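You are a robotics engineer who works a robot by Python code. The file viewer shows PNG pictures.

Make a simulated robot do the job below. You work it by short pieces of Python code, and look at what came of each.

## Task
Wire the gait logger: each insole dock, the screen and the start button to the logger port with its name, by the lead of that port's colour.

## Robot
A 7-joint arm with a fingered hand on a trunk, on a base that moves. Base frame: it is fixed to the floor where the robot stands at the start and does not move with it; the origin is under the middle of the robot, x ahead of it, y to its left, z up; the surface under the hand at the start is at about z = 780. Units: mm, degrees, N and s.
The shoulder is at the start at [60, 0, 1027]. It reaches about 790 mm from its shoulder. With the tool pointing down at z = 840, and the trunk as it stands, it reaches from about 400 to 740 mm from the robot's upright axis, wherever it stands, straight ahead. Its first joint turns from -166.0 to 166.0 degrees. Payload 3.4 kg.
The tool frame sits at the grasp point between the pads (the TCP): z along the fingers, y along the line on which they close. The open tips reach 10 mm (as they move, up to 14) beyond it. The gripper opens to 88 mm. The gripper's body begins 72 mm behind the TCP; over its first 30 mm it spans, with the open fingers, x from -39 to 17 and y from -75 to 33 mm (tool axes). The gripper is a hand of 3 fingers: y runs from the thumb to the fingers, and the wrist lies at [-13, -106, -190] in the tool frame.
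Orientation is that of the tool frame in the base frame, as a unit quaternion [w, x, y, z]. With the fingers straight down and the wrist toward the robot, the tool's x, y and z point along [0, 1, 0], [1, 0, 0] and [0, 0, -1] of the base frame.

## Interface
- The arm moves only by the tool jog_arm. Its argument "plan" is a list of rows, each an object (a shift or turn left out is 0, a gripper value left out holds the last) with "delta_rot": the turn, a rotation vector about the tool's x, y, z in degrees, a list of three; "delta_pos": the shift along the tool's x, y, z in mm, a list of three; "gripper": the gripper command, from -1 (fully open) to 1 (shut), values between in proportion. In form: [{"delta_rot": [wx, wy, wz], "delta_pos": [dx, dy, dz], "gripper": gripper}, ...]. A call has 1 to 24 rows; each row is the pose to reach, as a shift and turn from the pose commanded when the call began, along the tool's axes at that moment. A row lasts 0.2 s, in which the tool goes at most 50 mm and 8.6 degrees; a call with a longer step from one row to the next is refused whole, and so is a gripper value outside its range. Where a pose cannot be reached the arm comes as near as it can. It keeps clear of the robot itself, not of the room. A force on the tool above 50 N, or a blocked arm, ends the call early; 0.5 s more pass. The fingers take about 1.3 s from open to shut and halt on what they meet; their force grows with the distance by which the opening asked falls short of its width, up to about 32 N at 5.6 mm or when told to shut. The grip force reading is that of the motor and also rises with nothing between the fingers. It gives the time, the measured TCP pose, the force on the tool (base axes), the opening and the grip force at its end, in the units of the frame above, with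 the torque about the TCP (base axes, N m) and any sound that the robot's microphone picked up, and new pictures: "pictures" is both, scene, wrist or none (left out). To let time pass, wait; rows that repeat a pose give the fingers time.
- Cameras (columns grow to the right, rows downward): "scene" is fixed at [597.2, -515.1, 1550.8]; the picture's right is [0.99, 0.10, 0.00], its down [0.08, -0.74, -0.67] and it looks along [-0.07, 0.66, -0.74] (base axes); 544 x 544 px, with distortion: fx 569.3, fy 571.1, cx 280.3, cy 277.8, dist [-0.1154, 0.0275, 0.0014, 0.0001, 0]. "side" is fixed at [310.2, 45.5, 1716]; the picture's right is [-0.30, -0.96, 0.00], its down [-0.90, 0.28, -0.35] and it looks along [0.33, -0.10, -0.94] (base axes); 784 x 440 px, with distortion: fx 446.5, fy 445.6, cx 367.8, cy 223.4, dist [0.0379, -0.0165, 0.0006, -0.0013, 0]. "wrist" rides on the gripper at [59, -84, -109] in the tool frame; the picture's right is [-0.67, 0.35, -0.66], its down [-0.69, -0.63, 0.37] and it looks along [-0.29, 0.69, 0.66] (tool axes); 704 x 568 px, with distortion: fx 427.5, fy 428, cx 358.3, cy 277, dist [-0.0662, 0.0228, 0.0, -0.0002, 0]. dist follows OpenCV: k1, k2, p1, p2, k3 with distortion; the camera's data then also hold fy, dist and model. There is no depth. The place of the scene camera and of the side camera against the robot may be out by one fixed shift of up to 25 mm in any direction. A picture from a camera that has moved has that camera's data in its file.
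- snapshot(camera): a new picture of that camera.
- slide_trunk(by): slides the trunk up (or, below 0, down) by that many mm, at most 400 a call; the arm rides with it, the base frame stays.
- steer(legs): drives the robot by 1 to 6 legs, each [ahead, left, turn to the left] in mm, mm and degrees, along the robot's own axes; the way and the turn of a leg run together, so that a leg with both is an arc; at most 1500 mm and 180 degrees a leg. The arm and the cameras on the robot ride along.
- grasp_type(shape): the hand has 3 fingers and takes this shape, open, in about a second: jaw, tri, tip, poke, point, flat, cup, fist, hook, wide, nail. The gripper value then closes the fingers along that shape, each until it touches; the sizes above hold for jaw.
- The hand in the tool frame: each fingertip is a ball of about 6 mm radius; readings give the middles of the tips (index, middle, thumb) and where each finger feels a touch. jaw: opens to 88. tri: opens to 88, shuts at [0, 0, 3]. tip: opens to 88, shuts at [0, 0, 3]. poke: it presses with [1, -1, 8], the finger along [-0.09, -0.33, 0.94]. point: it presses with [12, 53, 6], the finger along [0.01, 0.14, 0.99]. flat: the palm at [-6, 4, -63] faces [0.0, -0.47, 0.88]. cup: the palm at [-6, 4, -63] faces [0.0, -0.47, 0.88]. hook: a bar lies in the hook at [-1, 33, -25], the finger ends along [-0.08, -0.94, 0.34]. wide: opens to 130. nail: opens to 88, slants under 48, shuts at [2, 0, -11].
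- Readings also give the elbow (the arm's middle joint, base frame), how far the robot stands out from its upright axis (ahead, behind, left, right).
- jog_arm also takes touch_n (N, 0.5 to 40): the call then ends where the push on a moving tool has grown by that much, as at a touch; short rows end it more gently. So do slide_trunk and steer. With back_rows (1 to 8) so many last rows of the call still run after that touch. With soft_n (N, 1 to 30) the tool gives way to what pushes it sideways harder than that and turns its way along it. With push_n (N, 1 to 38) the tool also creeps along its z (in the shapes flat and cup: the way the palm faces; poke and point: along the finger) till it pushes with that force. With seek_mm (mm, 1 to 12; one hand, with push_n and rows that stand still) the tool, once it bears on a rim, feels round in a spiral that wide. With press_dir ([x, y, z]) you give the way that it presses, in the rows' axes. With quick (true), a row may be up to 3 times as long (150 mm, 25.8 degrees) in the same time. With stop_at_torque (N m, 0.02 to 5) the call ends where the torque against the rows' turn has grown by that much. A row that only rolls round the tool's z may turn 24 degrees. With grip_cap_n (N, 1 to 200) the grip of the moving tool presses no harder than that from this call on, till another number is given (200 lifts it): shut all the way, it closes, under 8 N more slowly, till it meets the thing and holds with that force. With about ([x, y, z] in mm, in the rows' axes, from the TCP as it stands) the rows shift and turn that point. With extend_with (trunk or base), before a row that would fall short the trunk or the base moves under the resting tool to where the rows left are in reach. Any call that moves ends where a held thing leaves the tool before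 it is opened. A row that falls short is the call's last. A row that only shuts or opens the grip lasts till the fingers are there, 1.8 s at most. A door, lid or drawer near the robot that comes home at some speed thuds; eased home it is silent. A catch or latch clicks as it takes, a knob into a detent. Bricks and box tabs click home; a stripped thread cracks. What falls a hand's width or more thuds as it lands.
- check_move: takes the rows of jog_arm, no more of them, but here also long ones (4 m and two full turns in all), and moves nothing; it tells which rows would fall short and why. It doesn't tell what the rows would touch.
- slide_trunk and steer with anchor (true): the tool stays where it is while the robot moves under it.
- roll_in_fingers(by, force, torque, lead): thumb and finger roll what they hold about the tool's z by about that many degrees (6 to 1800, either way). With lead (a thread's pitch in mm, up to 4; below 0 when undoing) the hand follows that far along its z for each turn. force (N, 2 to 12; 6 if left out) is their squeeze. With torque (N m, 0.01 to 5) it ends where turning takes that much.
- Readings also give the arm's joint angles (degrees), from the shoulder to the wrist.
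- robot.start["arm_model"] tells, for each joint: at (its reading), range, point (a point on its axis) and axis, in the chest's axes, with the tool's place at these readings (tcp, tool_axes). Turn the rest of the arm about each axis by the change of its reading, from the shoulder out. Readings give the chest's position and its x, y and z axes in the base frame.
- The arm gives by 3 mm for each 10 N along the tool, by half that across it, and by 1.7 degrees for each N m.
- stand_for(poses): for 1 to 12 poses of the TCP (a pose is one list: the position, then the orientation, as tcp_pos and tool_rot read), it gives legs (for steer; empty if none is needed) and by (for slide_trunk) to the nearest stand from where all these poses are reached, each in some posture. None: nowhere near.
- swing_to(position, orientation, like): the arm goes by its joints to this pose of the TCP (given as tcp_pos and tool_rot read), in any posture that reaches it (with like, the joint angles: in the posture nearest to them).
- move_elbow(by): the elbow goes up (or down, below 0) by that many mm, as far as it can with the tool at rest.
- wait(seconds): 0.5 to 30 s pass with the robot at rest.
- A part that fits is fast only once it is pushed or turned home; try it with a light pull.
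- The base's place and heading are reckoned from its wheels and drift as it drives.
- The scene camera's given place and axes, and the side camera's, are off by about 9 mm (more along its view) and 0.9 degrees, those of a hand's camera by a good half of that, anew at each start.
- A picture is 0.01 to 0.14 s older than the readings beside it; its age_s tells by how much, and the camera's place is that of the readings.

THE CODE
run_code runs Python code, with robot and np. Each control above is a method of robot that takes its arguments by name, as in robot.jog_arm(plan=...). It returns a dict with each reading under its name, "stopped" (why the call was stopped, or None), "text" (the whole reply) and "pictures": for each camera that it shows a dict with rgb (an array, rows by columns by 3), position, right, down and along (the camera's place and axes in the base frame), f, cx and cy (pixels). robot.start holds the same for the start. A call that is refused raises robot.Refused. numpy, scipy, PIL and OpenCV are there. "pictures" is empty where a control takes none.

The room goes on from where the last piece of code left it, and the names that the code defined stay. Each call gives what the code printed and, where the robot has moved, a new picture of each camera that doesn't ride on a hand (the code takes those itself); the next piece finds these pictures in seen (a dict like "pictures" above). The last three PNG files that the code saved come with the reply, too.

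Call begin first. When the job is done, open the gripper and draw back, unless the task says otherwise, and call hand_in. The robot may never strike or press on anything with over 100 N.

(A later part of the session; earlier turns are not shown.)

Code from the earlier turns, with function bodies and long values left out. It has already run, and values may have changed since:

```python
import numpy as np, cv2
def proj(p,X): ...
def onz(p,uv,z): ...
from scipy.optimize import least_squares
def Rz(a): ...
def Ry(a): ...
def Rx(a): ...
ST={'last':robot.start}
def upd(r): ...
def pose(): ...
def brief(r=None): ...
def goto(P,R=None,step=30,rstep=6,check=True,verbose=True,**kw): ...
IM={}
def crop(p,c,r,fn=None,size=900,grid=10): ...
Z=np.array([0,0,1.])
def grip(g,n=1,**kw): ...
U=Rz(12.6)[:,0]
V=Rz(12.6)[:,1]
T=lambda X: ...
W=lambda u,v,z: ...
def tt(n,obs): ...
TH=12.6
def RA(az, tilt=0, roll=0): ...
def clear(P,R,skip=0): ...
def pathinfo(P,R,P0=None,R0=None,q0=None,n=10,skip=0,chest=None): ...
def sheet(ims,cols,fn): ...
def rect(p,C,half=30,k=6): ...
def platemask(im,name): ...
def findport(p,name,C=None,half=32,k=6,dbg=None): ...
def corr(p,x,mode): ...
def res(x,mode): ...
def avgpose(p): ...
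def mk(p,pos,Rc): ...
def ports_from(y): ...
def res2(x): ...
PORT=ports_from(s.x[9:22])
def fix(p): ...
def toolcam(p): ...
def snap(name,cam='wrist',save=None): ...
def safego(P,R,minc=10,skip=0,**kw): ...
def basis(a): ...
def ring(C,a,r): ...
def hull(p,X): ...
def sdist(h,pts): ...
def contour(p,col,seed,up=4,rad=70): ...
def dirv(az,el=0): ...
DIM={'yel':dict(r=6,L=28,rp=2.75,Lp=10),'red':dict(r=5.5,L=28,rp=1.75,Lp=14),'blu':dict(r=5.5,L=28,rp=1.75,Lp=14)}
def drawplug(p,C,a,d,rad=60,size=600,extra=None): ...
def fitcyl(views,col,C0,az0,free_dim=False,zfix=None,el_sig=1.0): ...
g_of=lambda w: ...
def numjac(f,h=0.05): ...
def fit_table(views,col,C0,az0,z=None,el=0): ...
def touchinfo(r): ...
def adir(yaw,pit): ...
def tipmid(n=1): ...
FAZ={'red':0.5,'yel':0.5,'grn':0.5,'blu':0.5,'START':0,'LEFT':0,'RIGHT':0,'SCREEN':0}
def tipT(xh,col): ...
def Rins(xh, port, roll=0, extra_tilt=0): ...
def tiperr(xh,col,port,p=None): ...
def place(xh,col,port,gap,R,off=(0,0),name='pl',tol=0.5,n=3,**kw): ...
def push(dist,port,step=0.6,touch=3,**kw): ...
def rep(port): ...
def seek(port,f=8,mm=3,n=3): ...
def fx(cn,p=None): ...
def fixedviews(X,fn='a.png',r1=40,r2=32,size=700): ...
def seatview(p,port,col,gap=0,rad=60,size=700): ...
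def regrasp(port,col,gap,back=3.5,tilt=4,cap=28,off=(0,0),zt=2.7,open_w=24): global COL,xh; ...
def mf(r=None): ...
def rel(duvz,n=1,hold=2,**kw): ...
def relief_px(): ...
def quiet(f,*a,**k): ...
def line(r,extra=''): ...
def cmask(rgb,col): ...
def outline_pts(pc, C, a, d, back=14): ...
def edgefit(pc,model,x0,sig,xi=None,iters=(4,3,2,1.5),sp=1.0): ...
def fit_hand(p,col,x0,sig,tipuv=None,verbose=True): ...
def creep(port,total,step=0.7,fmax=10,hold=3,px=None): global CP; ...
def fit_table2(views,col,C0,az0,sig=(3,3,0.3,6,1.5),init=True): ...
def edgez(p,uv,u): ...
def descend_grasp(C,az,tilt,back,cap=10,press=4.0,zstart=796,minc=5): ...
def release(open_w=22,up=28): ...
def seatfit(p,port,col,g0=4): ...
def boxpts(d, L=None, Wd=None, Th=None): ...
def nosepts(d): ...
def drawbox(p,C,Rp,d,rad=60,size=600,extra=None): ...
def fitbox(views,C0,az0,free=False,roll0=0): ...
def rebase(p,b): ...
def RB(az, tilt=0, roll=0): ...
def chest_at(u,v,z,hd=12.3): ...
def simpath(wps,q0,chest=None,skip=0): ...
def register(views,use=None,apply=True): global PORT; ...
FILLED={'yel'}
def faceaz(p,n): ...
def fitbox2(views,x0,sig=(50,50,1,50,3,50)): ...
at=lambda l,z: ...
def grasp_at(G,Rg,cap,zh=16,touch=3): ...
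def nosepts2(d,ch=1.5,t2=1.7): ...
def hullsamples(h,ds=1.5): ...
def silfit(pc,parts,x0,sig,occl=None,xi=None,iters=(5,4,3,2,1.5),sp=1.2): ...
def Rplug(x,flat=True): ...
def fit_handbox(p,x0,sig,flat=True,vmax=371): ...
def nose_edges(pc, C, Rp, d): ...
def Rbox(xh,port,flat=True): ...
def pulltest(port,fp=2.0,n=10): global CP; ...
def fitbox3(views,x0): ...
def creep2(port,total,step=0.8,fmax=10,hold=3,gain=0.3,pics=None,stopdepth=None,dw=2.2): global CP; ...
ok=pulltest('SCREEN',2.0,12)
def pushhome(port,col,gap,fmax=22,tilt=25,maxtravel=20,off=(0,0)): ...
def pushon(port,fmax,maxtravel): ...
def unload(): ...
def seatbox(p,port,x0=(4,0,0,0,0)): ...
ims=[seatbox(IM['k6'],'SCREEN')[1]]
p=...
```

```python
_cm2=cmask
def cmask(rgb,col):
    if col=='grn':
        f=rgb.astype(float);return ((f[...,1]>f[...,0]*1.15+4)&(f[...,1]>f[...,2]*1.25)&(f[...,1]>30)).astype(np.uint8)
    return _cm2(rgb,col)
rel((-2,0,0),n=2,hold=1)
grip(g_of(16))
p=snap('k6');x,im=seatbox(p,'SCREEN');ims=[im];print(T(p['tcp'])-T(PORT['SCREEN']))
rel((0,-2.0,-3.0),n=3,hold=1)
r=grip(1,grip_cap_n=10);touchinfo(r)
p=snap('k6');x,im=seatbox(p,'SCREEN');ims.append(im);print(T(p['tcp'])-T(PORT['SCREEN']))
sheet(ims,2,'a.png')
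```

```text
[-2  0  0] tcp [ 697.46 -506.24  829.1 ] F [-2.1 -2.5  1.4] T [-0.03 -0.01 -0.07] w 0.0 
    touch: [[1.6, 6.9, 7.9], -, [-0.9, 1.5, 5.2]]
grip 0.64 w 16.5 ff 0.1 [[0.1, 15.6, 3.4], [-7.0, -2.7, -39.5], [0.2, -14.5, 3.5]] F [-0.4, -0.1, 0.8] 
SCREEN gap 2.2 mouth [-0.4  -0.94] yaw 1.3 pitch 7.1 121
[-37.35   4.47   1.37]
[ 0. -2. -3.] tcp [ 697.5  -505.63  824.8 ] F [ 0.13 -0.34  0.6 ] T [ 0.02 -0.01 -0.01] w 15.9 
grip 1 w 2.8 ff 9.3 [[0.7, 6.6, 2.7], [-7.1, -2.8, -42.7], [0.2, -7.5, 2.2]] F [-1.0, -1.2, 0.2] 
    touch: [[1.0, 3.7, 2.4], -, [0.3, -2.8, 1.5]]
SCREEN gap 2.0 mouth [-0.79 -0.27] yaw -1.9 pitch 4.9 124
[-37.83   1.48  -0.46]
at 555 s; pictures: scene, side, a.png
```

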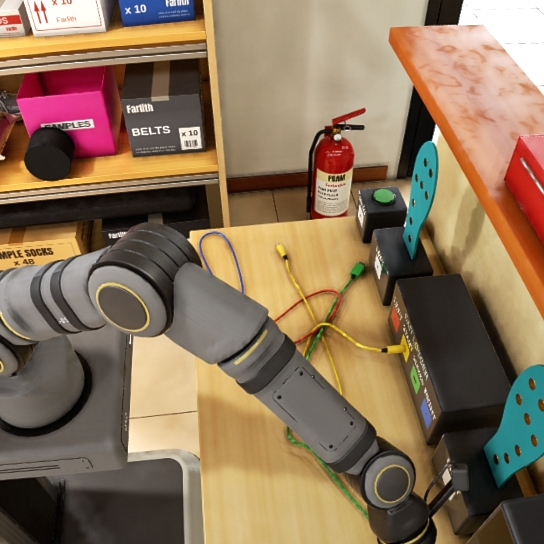

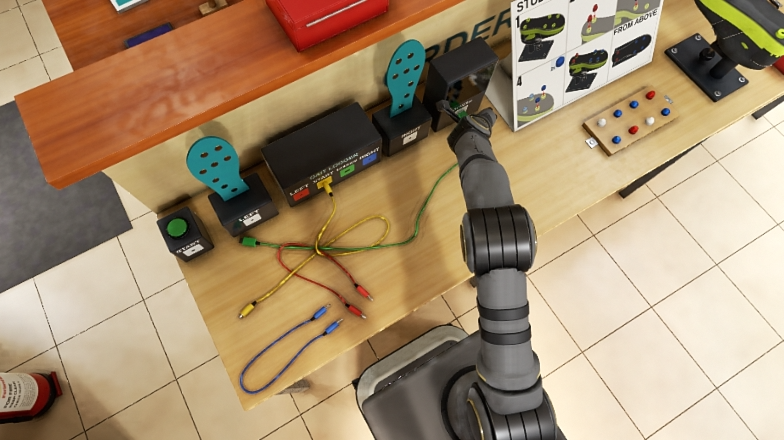

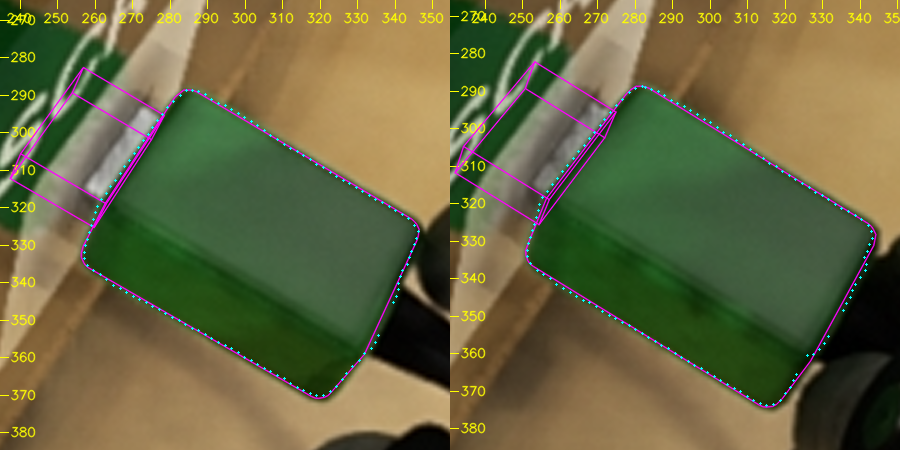

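```python
import re,ast
def touches(r=None):
    r=r or ST['last']
    for l in r['text'].split('\n'):
        if l.startswith('touch:'): return ast.literal_eval(re.sub(r'(?<=[\[ ])-(?=[,\]])','None',l[6:].strip()))
    return [None]*3
def tailerr(p,port):
    t=touches()
    if t[0] is None or t[2] is None: return None
    m=(np.array(t[0])+np.array(t[2]))/2;X=p['tcp']+p['Rt']@m-PORT[port];n=dirv(FAZ[port]);return T(X-n*(X@n))[1:]
def pushon(port,fmax,maxtravel,step=1.2):
    ims=[];done=0;p=snap('k6')
    while done<maxtravel:
        e=tailerr(p,port);lat=np.zeros(2) if e is None else np.clip(-0.55*e,-1,1)
        r=quiet(rel,tuple(T(dirv(FAZ[port]))*step+np.r_[0,lat]),n=2,hold=3);done+=step;p=snap('k6');f=mf(r)
        print(T(p['tcp'])-T(PORT[port]),'F',f,'tail',tailerr(p,port),r['gripper_width'],r['stopped'] or '')
        im=crop(p,proj(p,PORT[port]-U*10),45,None,size=330,grid=0);cv2.putText(im,'%.0f N'%-f[0],(5,25),0,0.8,(255,255,255),2);ims.append(im)
        if r['stopped'] or f[0]<-fmax or abs(f[2])>6 or abs(f[1])>6:break
    sheet(ims[-12:],4,'a.png');touchinfo(r)
rel((0,-0.8,2.0),n=2,hold=2)
pushon('SCREEN',20,16)
x,im=seatbox(IM['k6'],'SCREEN',(1,0,0,0,0));sheet([im],1,'b.png')
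```

```text
[ 0.  -0.8  2. ] tcp [ 696.38 -508.35  825.5 ] F [-1.   -0.13 -0.01] T [ 0.02  0.01 -0.04] w 2.0 
    touch: [[0.8, 4.5, 1.8], -, [1.5, -2.7, 1.9]]
[-36.9    0.75   1.15] F [-3.12 -0.1  -0.33] tail [ 0.48 -1.13] 1.9 
[-35.81  -1.25   1.98] F [-4.31 -0.17 -0.33] tail [-2.03 -0.84] 1.9 
[-35.88  -0.65   3.04] F [-6.64 -1.18 -1.12] tail [-1.74  0.35] 1.7 
[-36.94   0.04   2.33] F [-8.81 -1.21 -0.88] tail [-1.19 -0.61] 1.6 
[-35.68   0.73   2.73] F [-8.95 -1.86 -1.37] tail [-1.72 -0.37] 1.9 
[-34.59   1.95   2.34] F [-10.21  -2.86  -2.15] tail [ 0.14 -0.84] 1.4 
[-34.45   1.96   2.58] F [-11.16  -2.88  -2.22] tail [ 0.1  -0.05] 1.3 
[-34.71   1.56   2.8 ] F [-13.59  -2.94  -2.22] tail [-1.16 -0.97] 1.3 
[-34.32   1.72   2.52] F [-15.02  -2.19  -4.49] tail [-1.16 -1.06] 1.3 
[-33.92   1.56   2.76] F [-19.73  -1.75  -4.58] tail [-1.68 -1.19] 1.3 
[-33.92   2.07   3.05] F [-20.1   -2.28  -5.6 ] tail [-1.52 -1.27] 1.1 
    touch: [[1.7, 9.5, 8.4], -, [-1.0, -1.7, 1.4]]
SCREEN gap -1.0 mouth [-0.37 -0.44] yaw -3.3 pitch -5.6 63
at 568 s; pictures: scene, side, a.png, b.png
```

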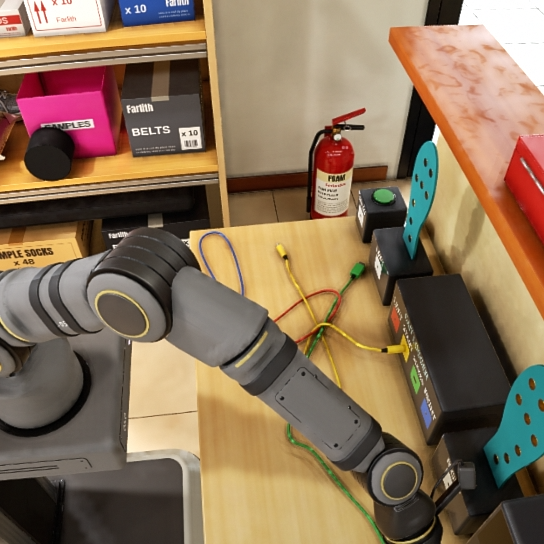

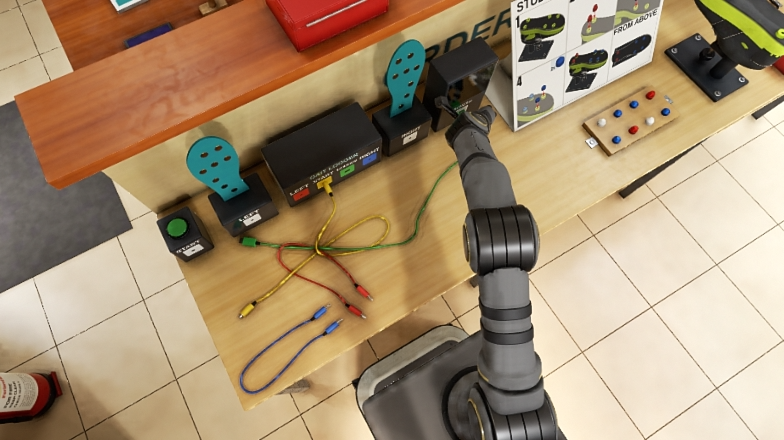

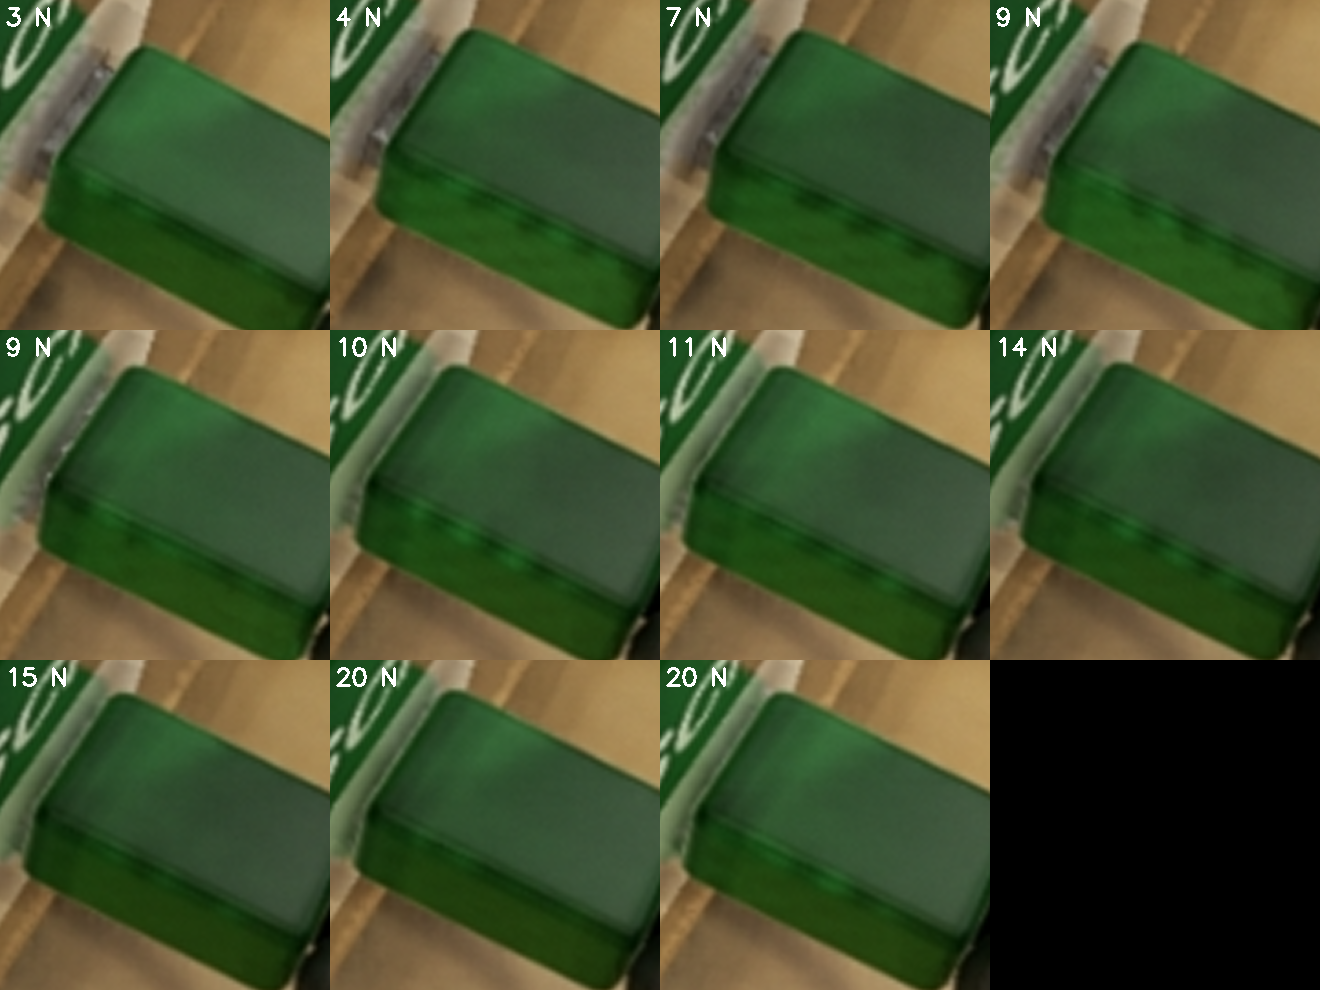

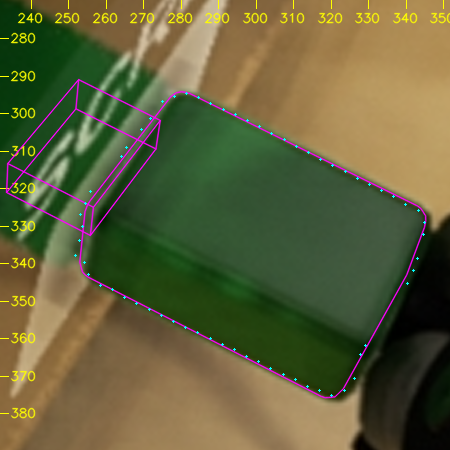

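```python
rel((-1.5,-1.2,-1.8),n=3,hold=3)
unload()
p=snap('k7');x,im=seatbox(p,'SCREEN',(0.5,0,0,0,0))
safego(W(680,-520,860),RA(-3,25));p=snap('k8',save='b.png');x,im2=seatbox(p,'SCREEN',(0.5,0,0,0,0))
sheet([crop(IM['k7'],proj(IM['k7'],PORT['SCREEN']-U*10),45,None,size=700),crop(p,proj(p,PORT['SCREEN']-U*10),45,None,size=700)],2,'a.png')
```

```text
[-1.5 -1.2 -1.8] tcp [ 700.95 -508.04  827.8 ] F [-17.87  -1.75  -2.96] T [-0.01  0.16 -0.21] w 1.0 
    touch: [[1.6, 7.8, 6.3], -, [-0.8, -1.0, 2.0]]
grip 0.5 w 22.7 ff 0.1 [[-0.5, 17.8, 2.4], [-7.2, -3.4, -40.7], [-0.6, -18.4, 2.2]] F [0.2, -0.1, 0.1] 
[-3  0 30] tcp [ 696.34 -505.78  858.2 ] F [-0.09  0.53  0.3 ] T [ 0.04 -0.01 -0.04] w 22.9 
SCREEN gap 0.4 mouth [-1.27 -0.45] yaw -1.4 pitch -3.0 131
t 575.7 tcp [777.8, -356.6, 860.0] F [1.1, 0.5, 0.3] T [-0.02, -0.01, 0.01] w 22.9 ff 0.0 q [20.6, 44.7, -11.7, 83.6, 132.8, -22.6, -65.5]  
   err 2.6 mm 0.4 deg
SCREEN gap -0.3 mouth [ 0.38 -0.73] yaw -0.4 pitch -0.5 122
at 576 s; pictures: scene, side, b.png, a.png
```

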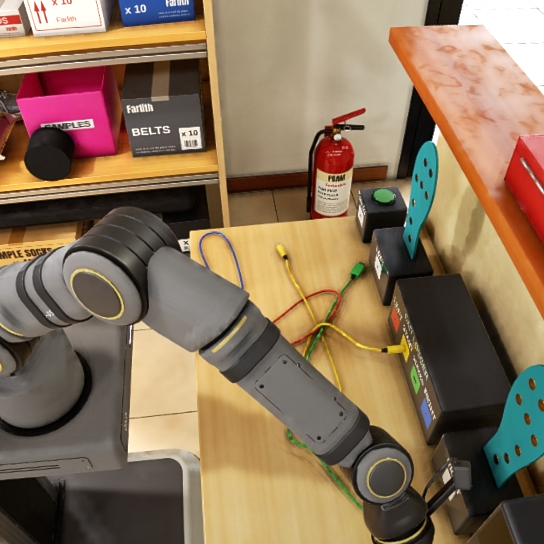

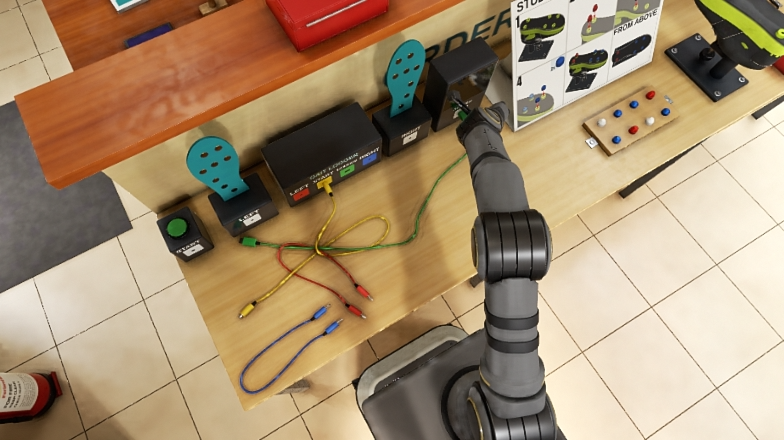

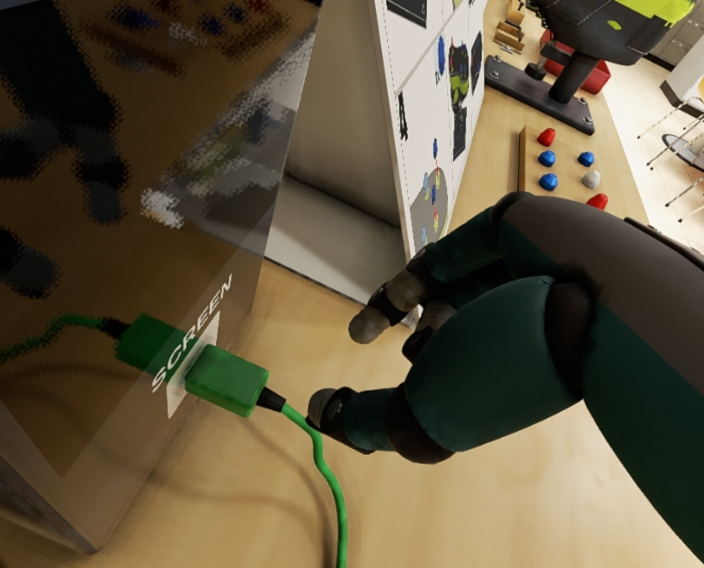

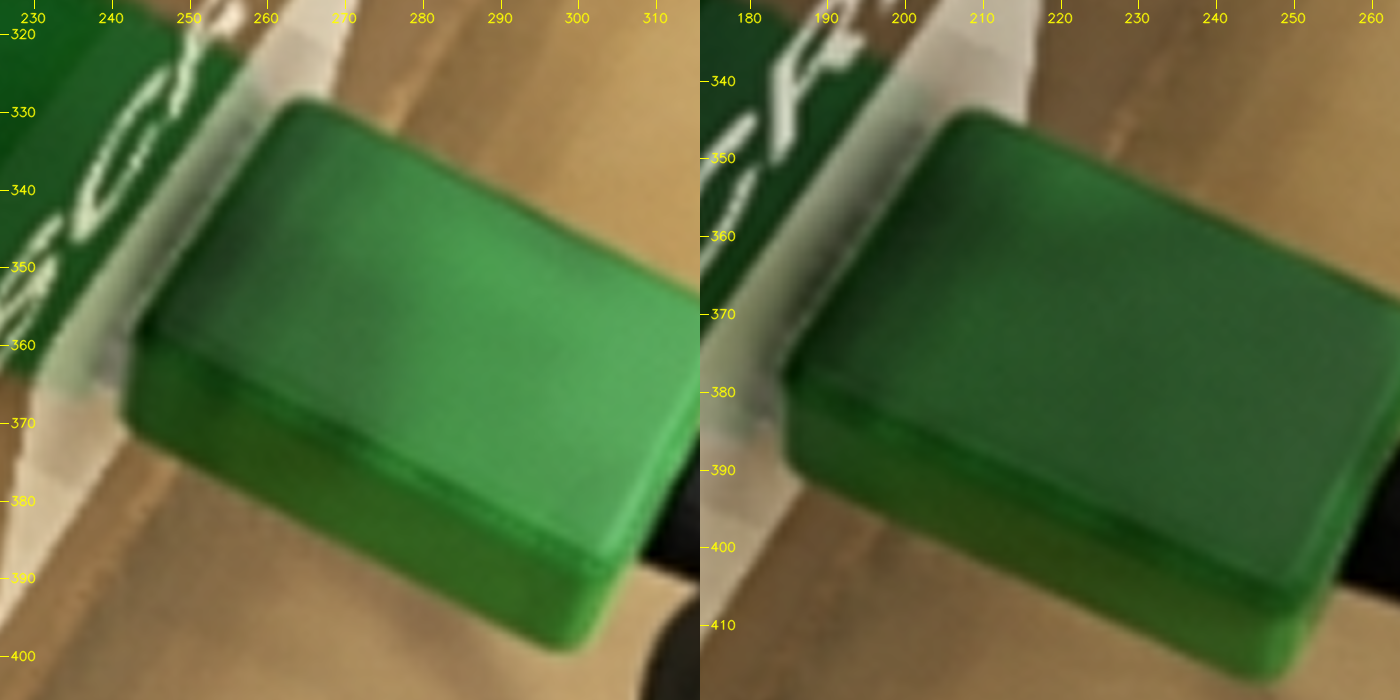

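```python
import inspect
FILLED.add('SCREEN')
safego(W(630,-500,930),RA(0,15))
upd(robot.grasp_type(shape='jaw'));grip(g_of(30),grip_cap_n=12)
simpath([pose(),(W(590,-250,930),RA(10,10)),(W(620,20,900),RA(30,10))],ST['last']['joint angles'])
a=fx('scene');b=fx('side')
X=W(620,0,785)
sheet([crop(a,proj(a,X),130,None,size=900,grid=20),crop(b,proj(b,X),110,None,size=900,grid=20)],2,'a.png')
```

```text
t 576.9 tcp [723.8, -351.0, 932.6] F [-0.1, -0.4, -0.2] T [0.03, 0.03, 0.0] w 22.9 ff 0.1 q [27.2, 29.4, -2.4, 90.2, 137.7, -37.1, -84.6]  
   err 2.6 mm 0.3 deg
grip 0.32 w 30.0 ff 0.0 [[5.0, 20.6, 3.0], [-9.0, 22.6, 3.3], [-0.2, -21.4, 3.3]] F [0.0, -0.6, 0.7] 
start [ 27.03  29.07  -2.4   90.58 137.61 -37.24 -84.44] 0.0
[ 590. -250.  930.] [  2.6   10.2    7.52 117.27 129.35 -51.48 -59.62] 0.0 (np.float64(88.7), 'counter', 13) elbow z 1276
[620.  20. 900.] [-22.06  32.42  20.23  93.42 124.76 -66.22 -49.07] 0.0 (np.float64(93.6), 'logger', 3) elbow z 1228
at 580 s; pictures: scene, side, a.png
```

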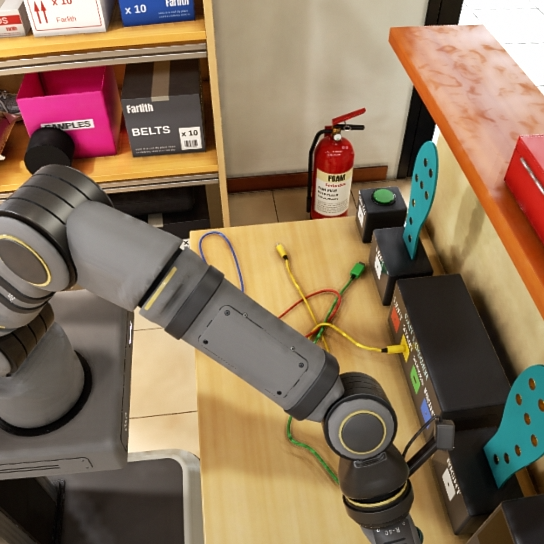

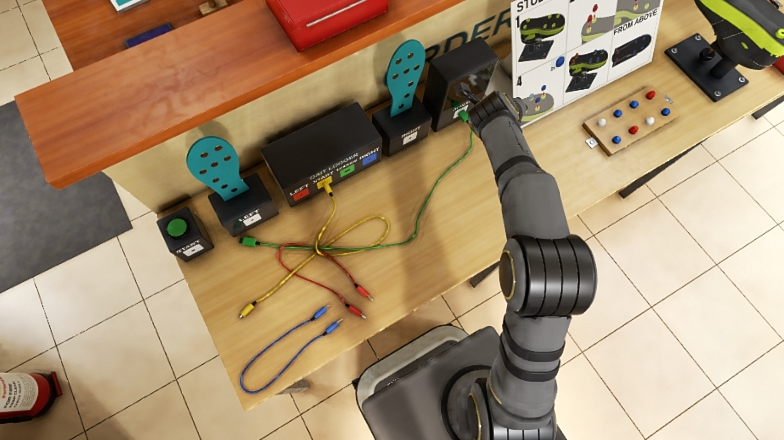

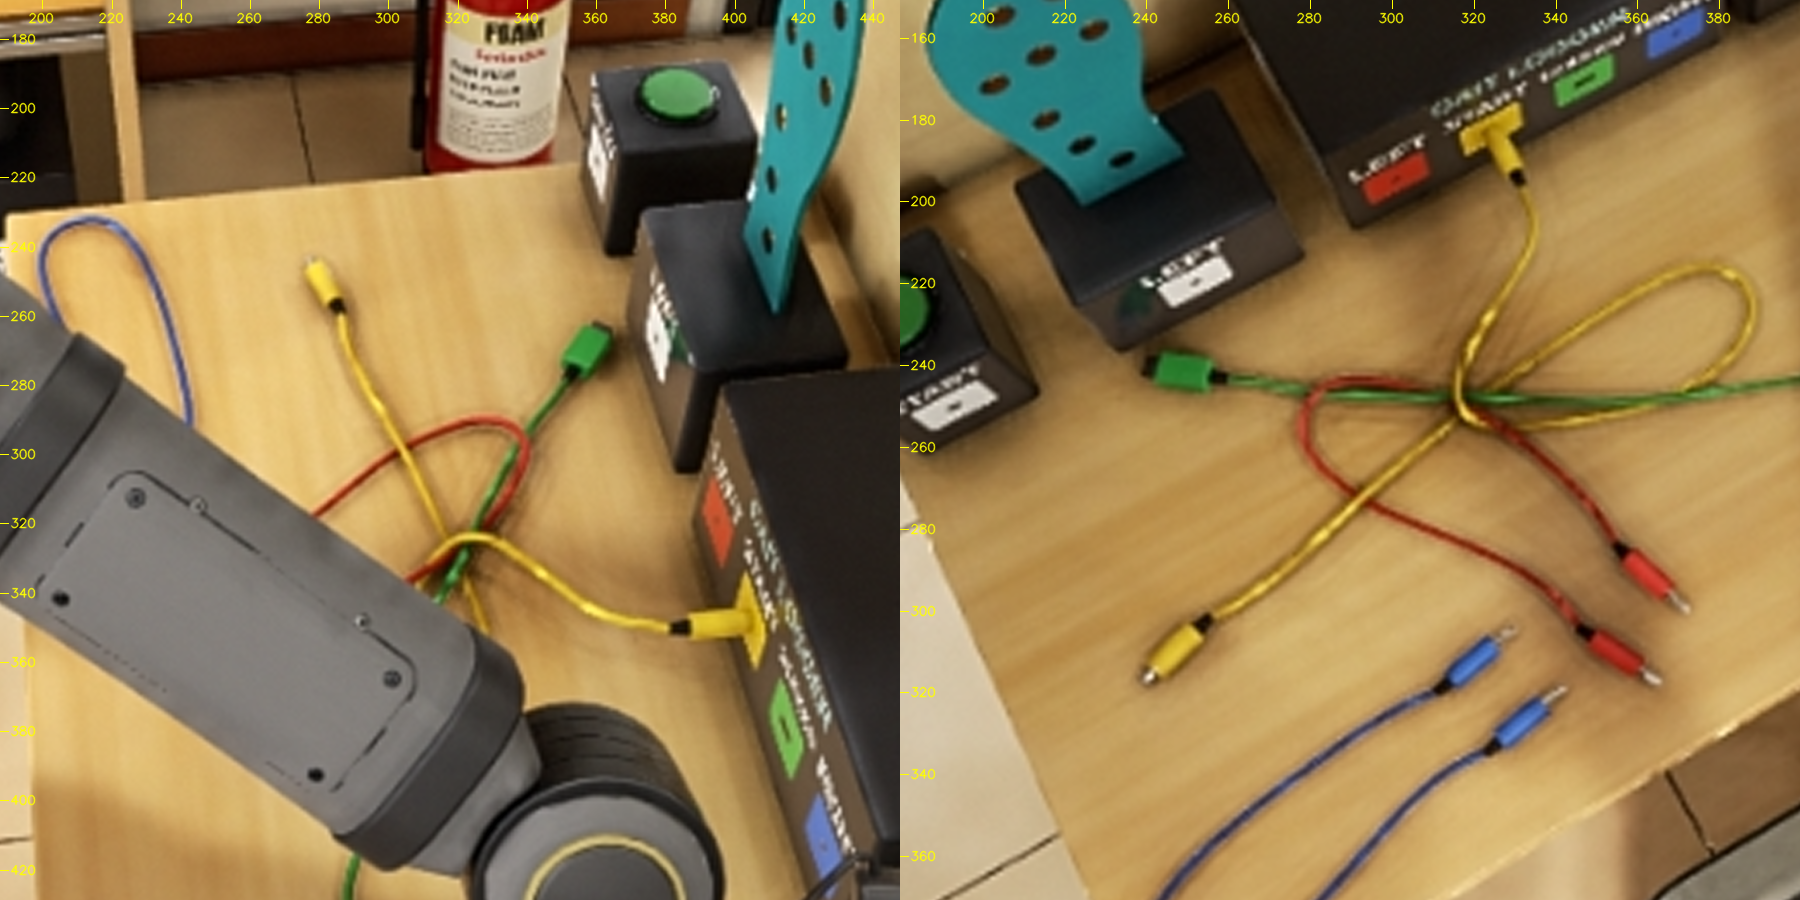

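```python
safego(W(590,-250,930),RA(10,10),verbose=False)
safego(W(620,0,890),RA(30,10),verbose=False)
p1=snap('v1',save='b.png')
print(T(onz(a,np.array([357,270.]),786)),T(onz(b,np.array([249,242.]),786)))
safego(W(650,30,850),RA(55,15),verbose=False)
p2=snap('v2',save='c.png')
C0=W(688,62,786)
sheet([crop(p,proj(p,C0),70,None,size=800) for p in (p1,p2)],2,'a.png')
```

```text
[703.69  58.21 786.  ] [702.42  59.3  786.  ]
at 587 s; pictures: scene, side, b.png, c.png, a.png
```

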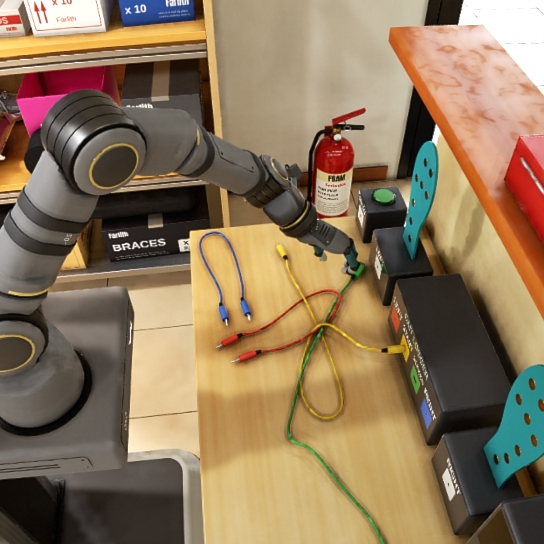

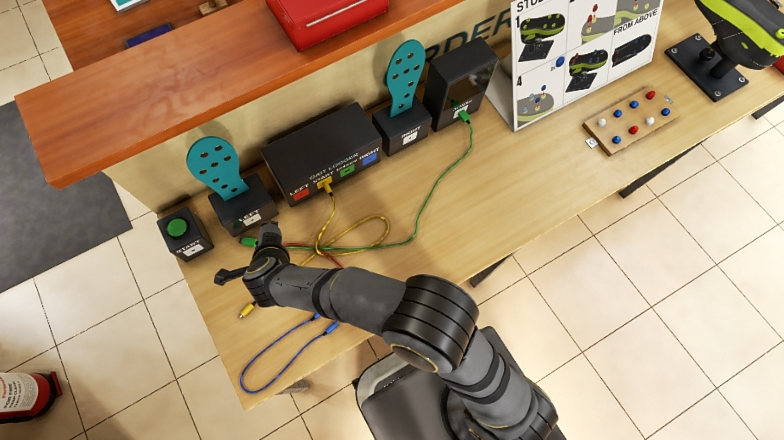

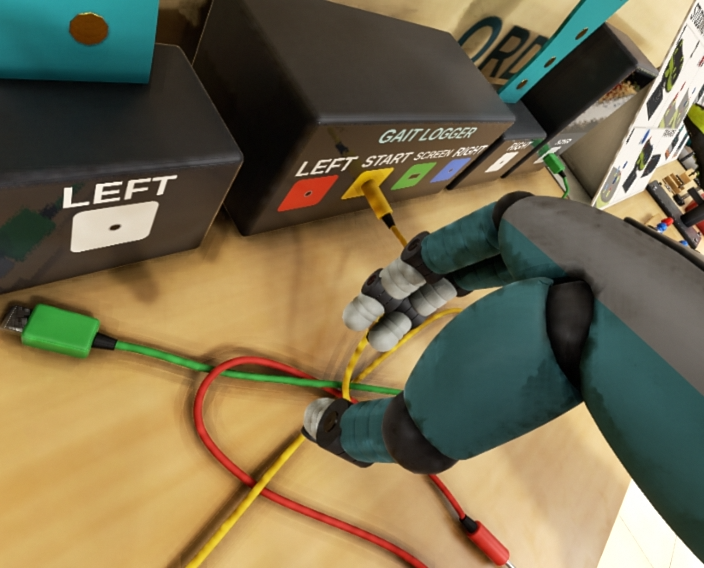

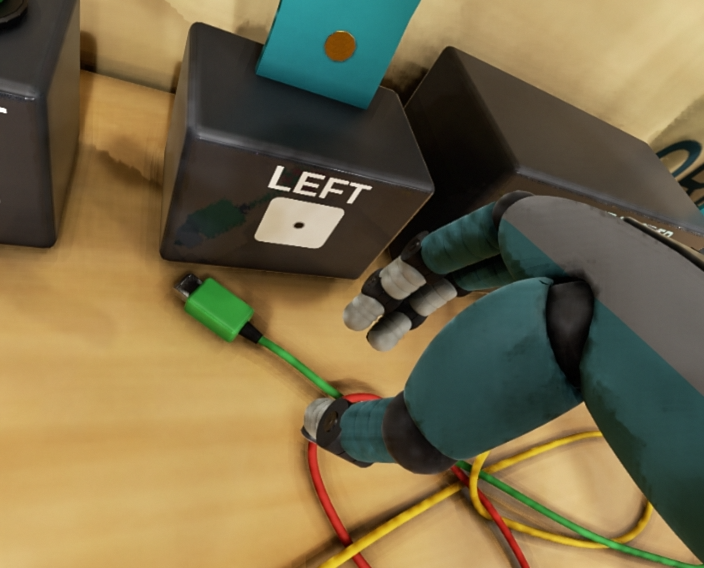

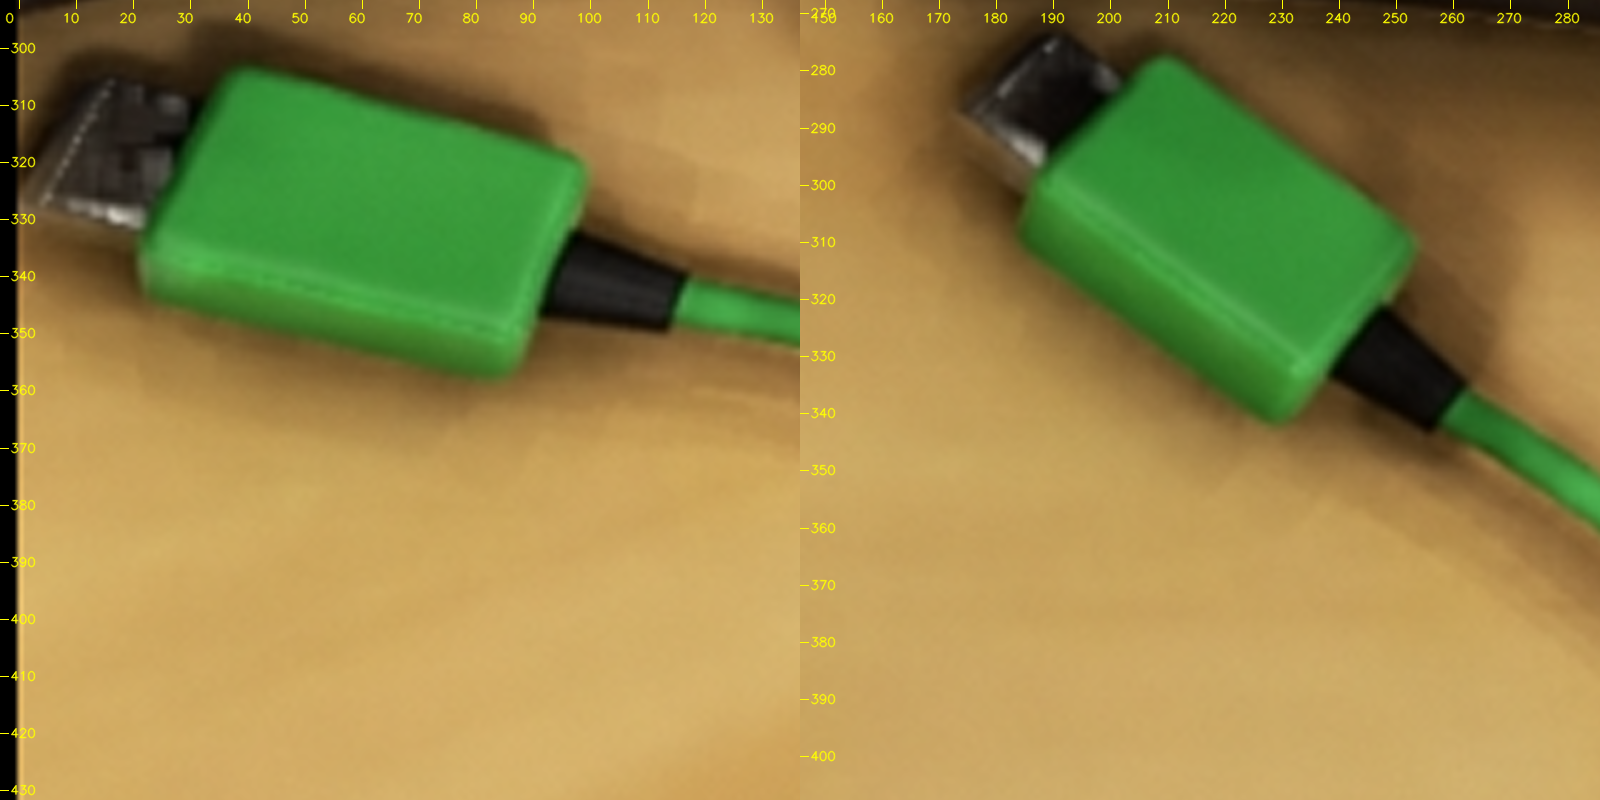

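```python
x,ims=fitbox2([p1,p2],np.r_[W(700,58,785.8),55,0,0])
x,ims=fitbox3([p1,p2],x);g1=x.copy()
sheet(ims,2,'a.png')
for t,ro in((19,0),(25,0),(25,-10),(25,10),(30,0)):
    print(t,ro,clear(np.r_[x[:2],790],RA(x[3],t,ro),skip=3),clear(np.r_[x[:2],790],RB(x[3],t,ro),skip=3))
for du,az in((-30,55),(-40,40),(-50,30),(-60,20)):
    print(du,az,clear(np.r_[x[:2],790]+U*du,RA(az,19),skip=3))
print(clear(W(702,58,800),RA(10,25),skip=0),clear(W(702,58,800),RA(20,20),skip=3))
```

```text
[703.83  59.42 785.18] [51.16  0.03 35.83] cost 52.5
[701.94  60.41 790.49] [52.56  2.82 26.61] cost 11.2
19 0 (np.float64(-7.6), 'Ldock', 3) (np.float64(-24.9), 'Lins', 11)
25 0 (np.float64(-5.8), 'Ldock', 3) (np.float64(-9.4), 'Ldock', 8)
25 -10 (np.float64(-1.6), 'Ldock', 3) (np.float64(-17.0), 'Ldock', 8)
25 10 (np.float64(-9.0), 'Ldock', 3) (np.float64(-0.3), 'Ldock', 8)
30 0 (np.float64(-4.3), 'Ldock', 3) (np.float64(-6.2), 'Ldock', 8)
-30 55 (np.float64(21.3), 'table', 4)
-40 40 (np.float64(21.3), 'table', 4)
-50 30 (np.float64(21.3), 'table', 4)
-60 20 (np.float64(21.3), 'table', 4)
(np.float64(6.5), 'table', 1) (np.float64(7.7), 'Ldock', 3)
at 587 s; pictures: a.png
```

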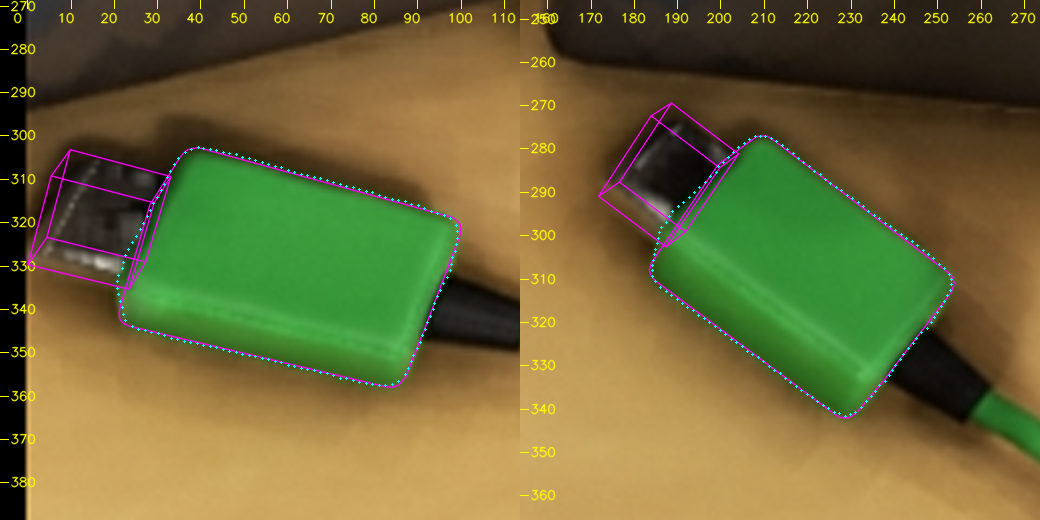

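```python
brief()
C=W(703.6,59.5,785.8)
Rd=RA(10,22)
grip(1,grip_cap_n=6)
mt=np.array(ST['last']['fingertips'])[1]
Cc=C-dirv(52)*1.0
P=Cc+Z*(5.6+6+5)-Rd@mt
print(T(P),clear(P-Z*5,Rd,skip=3))
safego(P+Z*30-U*10,Rd,verbose=False);goto(P,Rd,step=8,verbose=False)
p=snap('d0');print(T(p['tcp']-P))
r=upd(robot.jog_arm(plan=[dict(delta_pos=(Rd.T@(-Z*0.7*i)).tolist()) for i in range(1,15)],touch_n=2.5));brief(r);touchinfo(r)
p=snap('d1');crop(p,(330,340),110,'a.png',size=700)
```

```text
t 586.8 tcp [627.0, 172.0, 849.3] F [0.4, -0.6, 0.4] T [-0.01, -0.01, -0.02] w 30.1 ff 0.0 q [-19.3, 33.3, 15.4, 103.3, 107.2, -37.4, -51.8]  
grip 1 w 0.0 ff 6.1 [[6.5, 1.5, 3.3], [-9.1, 1.7, 2.9], [-0.5, -4.0, 1.7]] F [0.0, -0.1, 0.8] 
[709.93  61.66 808.5 ] (np.float64(6.2), 'Ldock', 3)
[ 0.05 -0.94  1.89]
t 595.5 tcp [679.0, 213.7, 804.7] F [-0.6, 0.3, 0.1] T [0.01, -0.01, -0.02] w 0.0 ff 6.2 q [-31.2, 67.7, 13.5, 51.9, 121.6, -73.9, -31.9] STOP: stopped in row 12: the force on the tool changed by as much as was asked; the commanded pose now lies on the row's line, as far along as the tool got
at 596 s; pictures: scene, side, a.png
```

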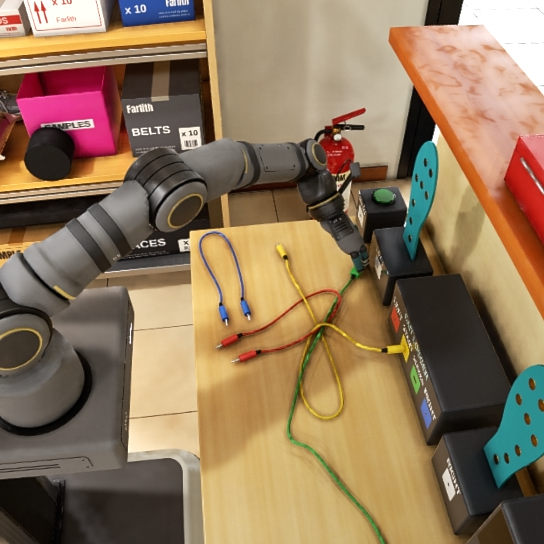

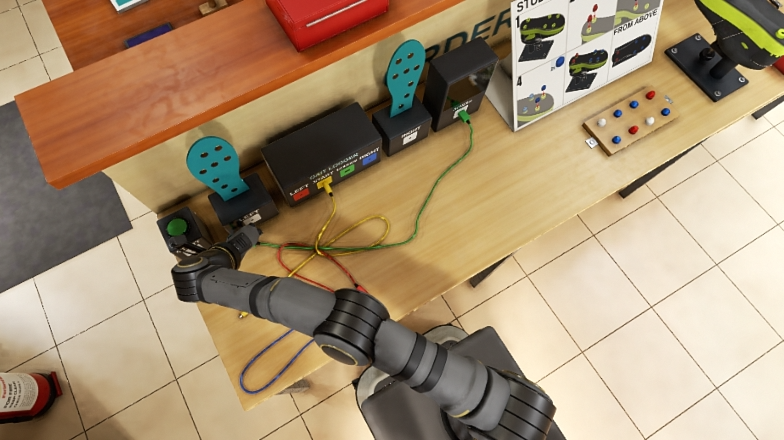

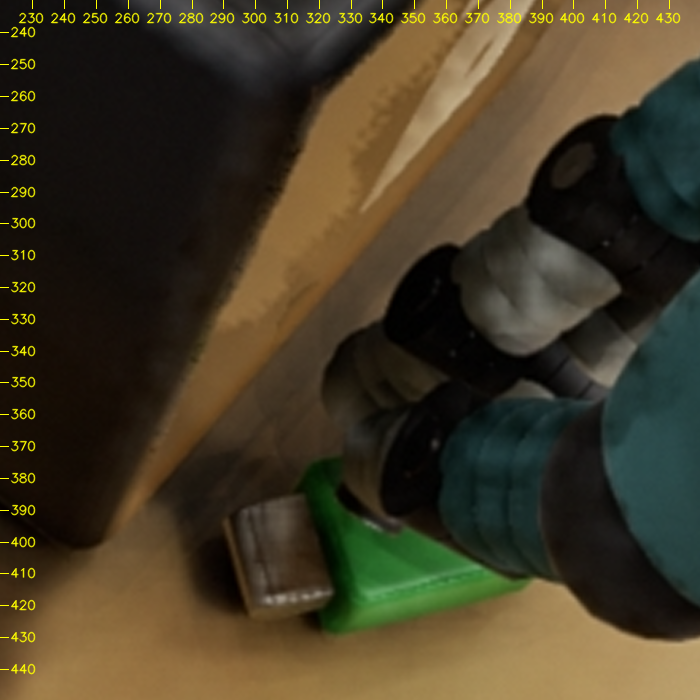

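```python
for i in range(8):
    r=rel((0,0,-0.6),n=1,hold=3)
    if mf(r)[2]>3:break
p=snap('d2');crop(p,(330,360),90,'a.png',size=700)
```

```text
[ 0.   0.  -0.6] tcp [709.15  60.36 804.5 ] F [0.66 0.1  1.14] T [-0.01 -0.01  0.02] w 0.0 
    touch: [-, [-9.1, -1.0, 6.4], -]
[ 0.   0.  -0.6] tcp [711.04  61.06 803.4 ] F [ 0.2  -0.92  3.76] T [-0.   -0.02  0.02] w 0.0 
    touch: [-, [-9.4, -1.1, 6.9], -]
at 597 s; pictures: scene, side, a.png
```

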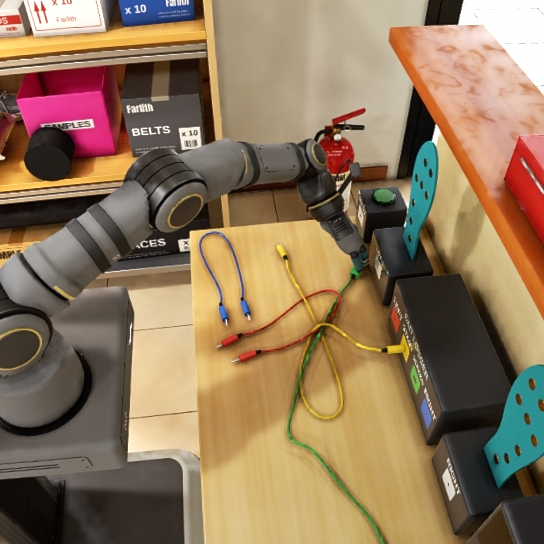

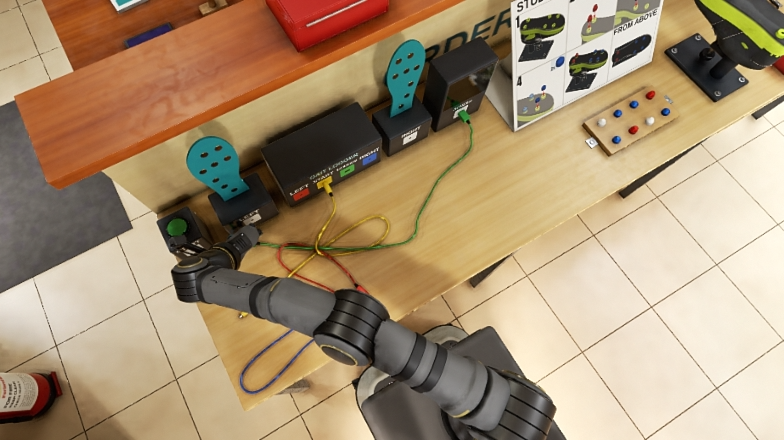

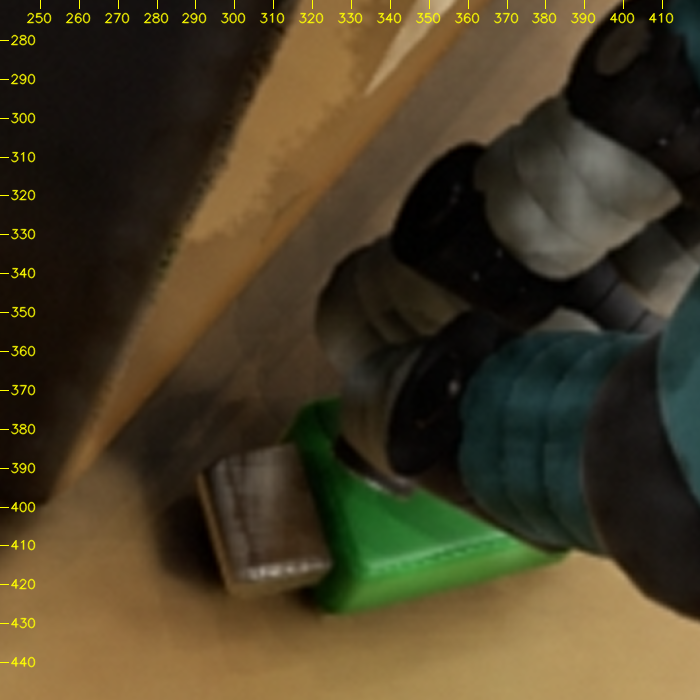

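```python
ims=[]
for i in range(5):
    f=mf()[2];dz=np.clip((f-3.5)*0.25,-0.6,0.6)
    r=rel((-8,-1,dz),n=4,hold=2)
    p=snap('d3');ims.append(crop(p,(340,380),80,None,size=400,grid=0))
sheet(ims,3,'a.png')
```

```text
[-8.   -1.    0.06] tcp [703.84  60.93 803.9 ] F [0.63 0.15 3.02] T [-0.   -0.01  0.02] w 0.0 
    touch: [-, [-8.9, -1.9, 6.0], -]
[-8.   -1.   -0.12] tcp [695.62  58.98 802.7 ] F [0.26 0.23 1.06] T [ 0.05 -0.02 -0.01] w 0.0 
[-8.  -1.  -0.6] tcp [686.02  58.66 802.1 ] F [ 0.09  0.02 -0.11] T [0.   0.   0.01] w 0.0 
[-8.  -1.  -0.6] tcp [678.16  56.52 802.3 ] F [-0.14 -0.13  0.09] T [-0.   -0.01 -0.04] w 0.0 
[-8.  -1.  -0.6] tcp [669.94  56.42 801.7 ] F [-0.14 -0.05  0.16] T [0.01 0.01 0.  ] w 0.0
at 604 s; pictures: scene, side, a.png
```

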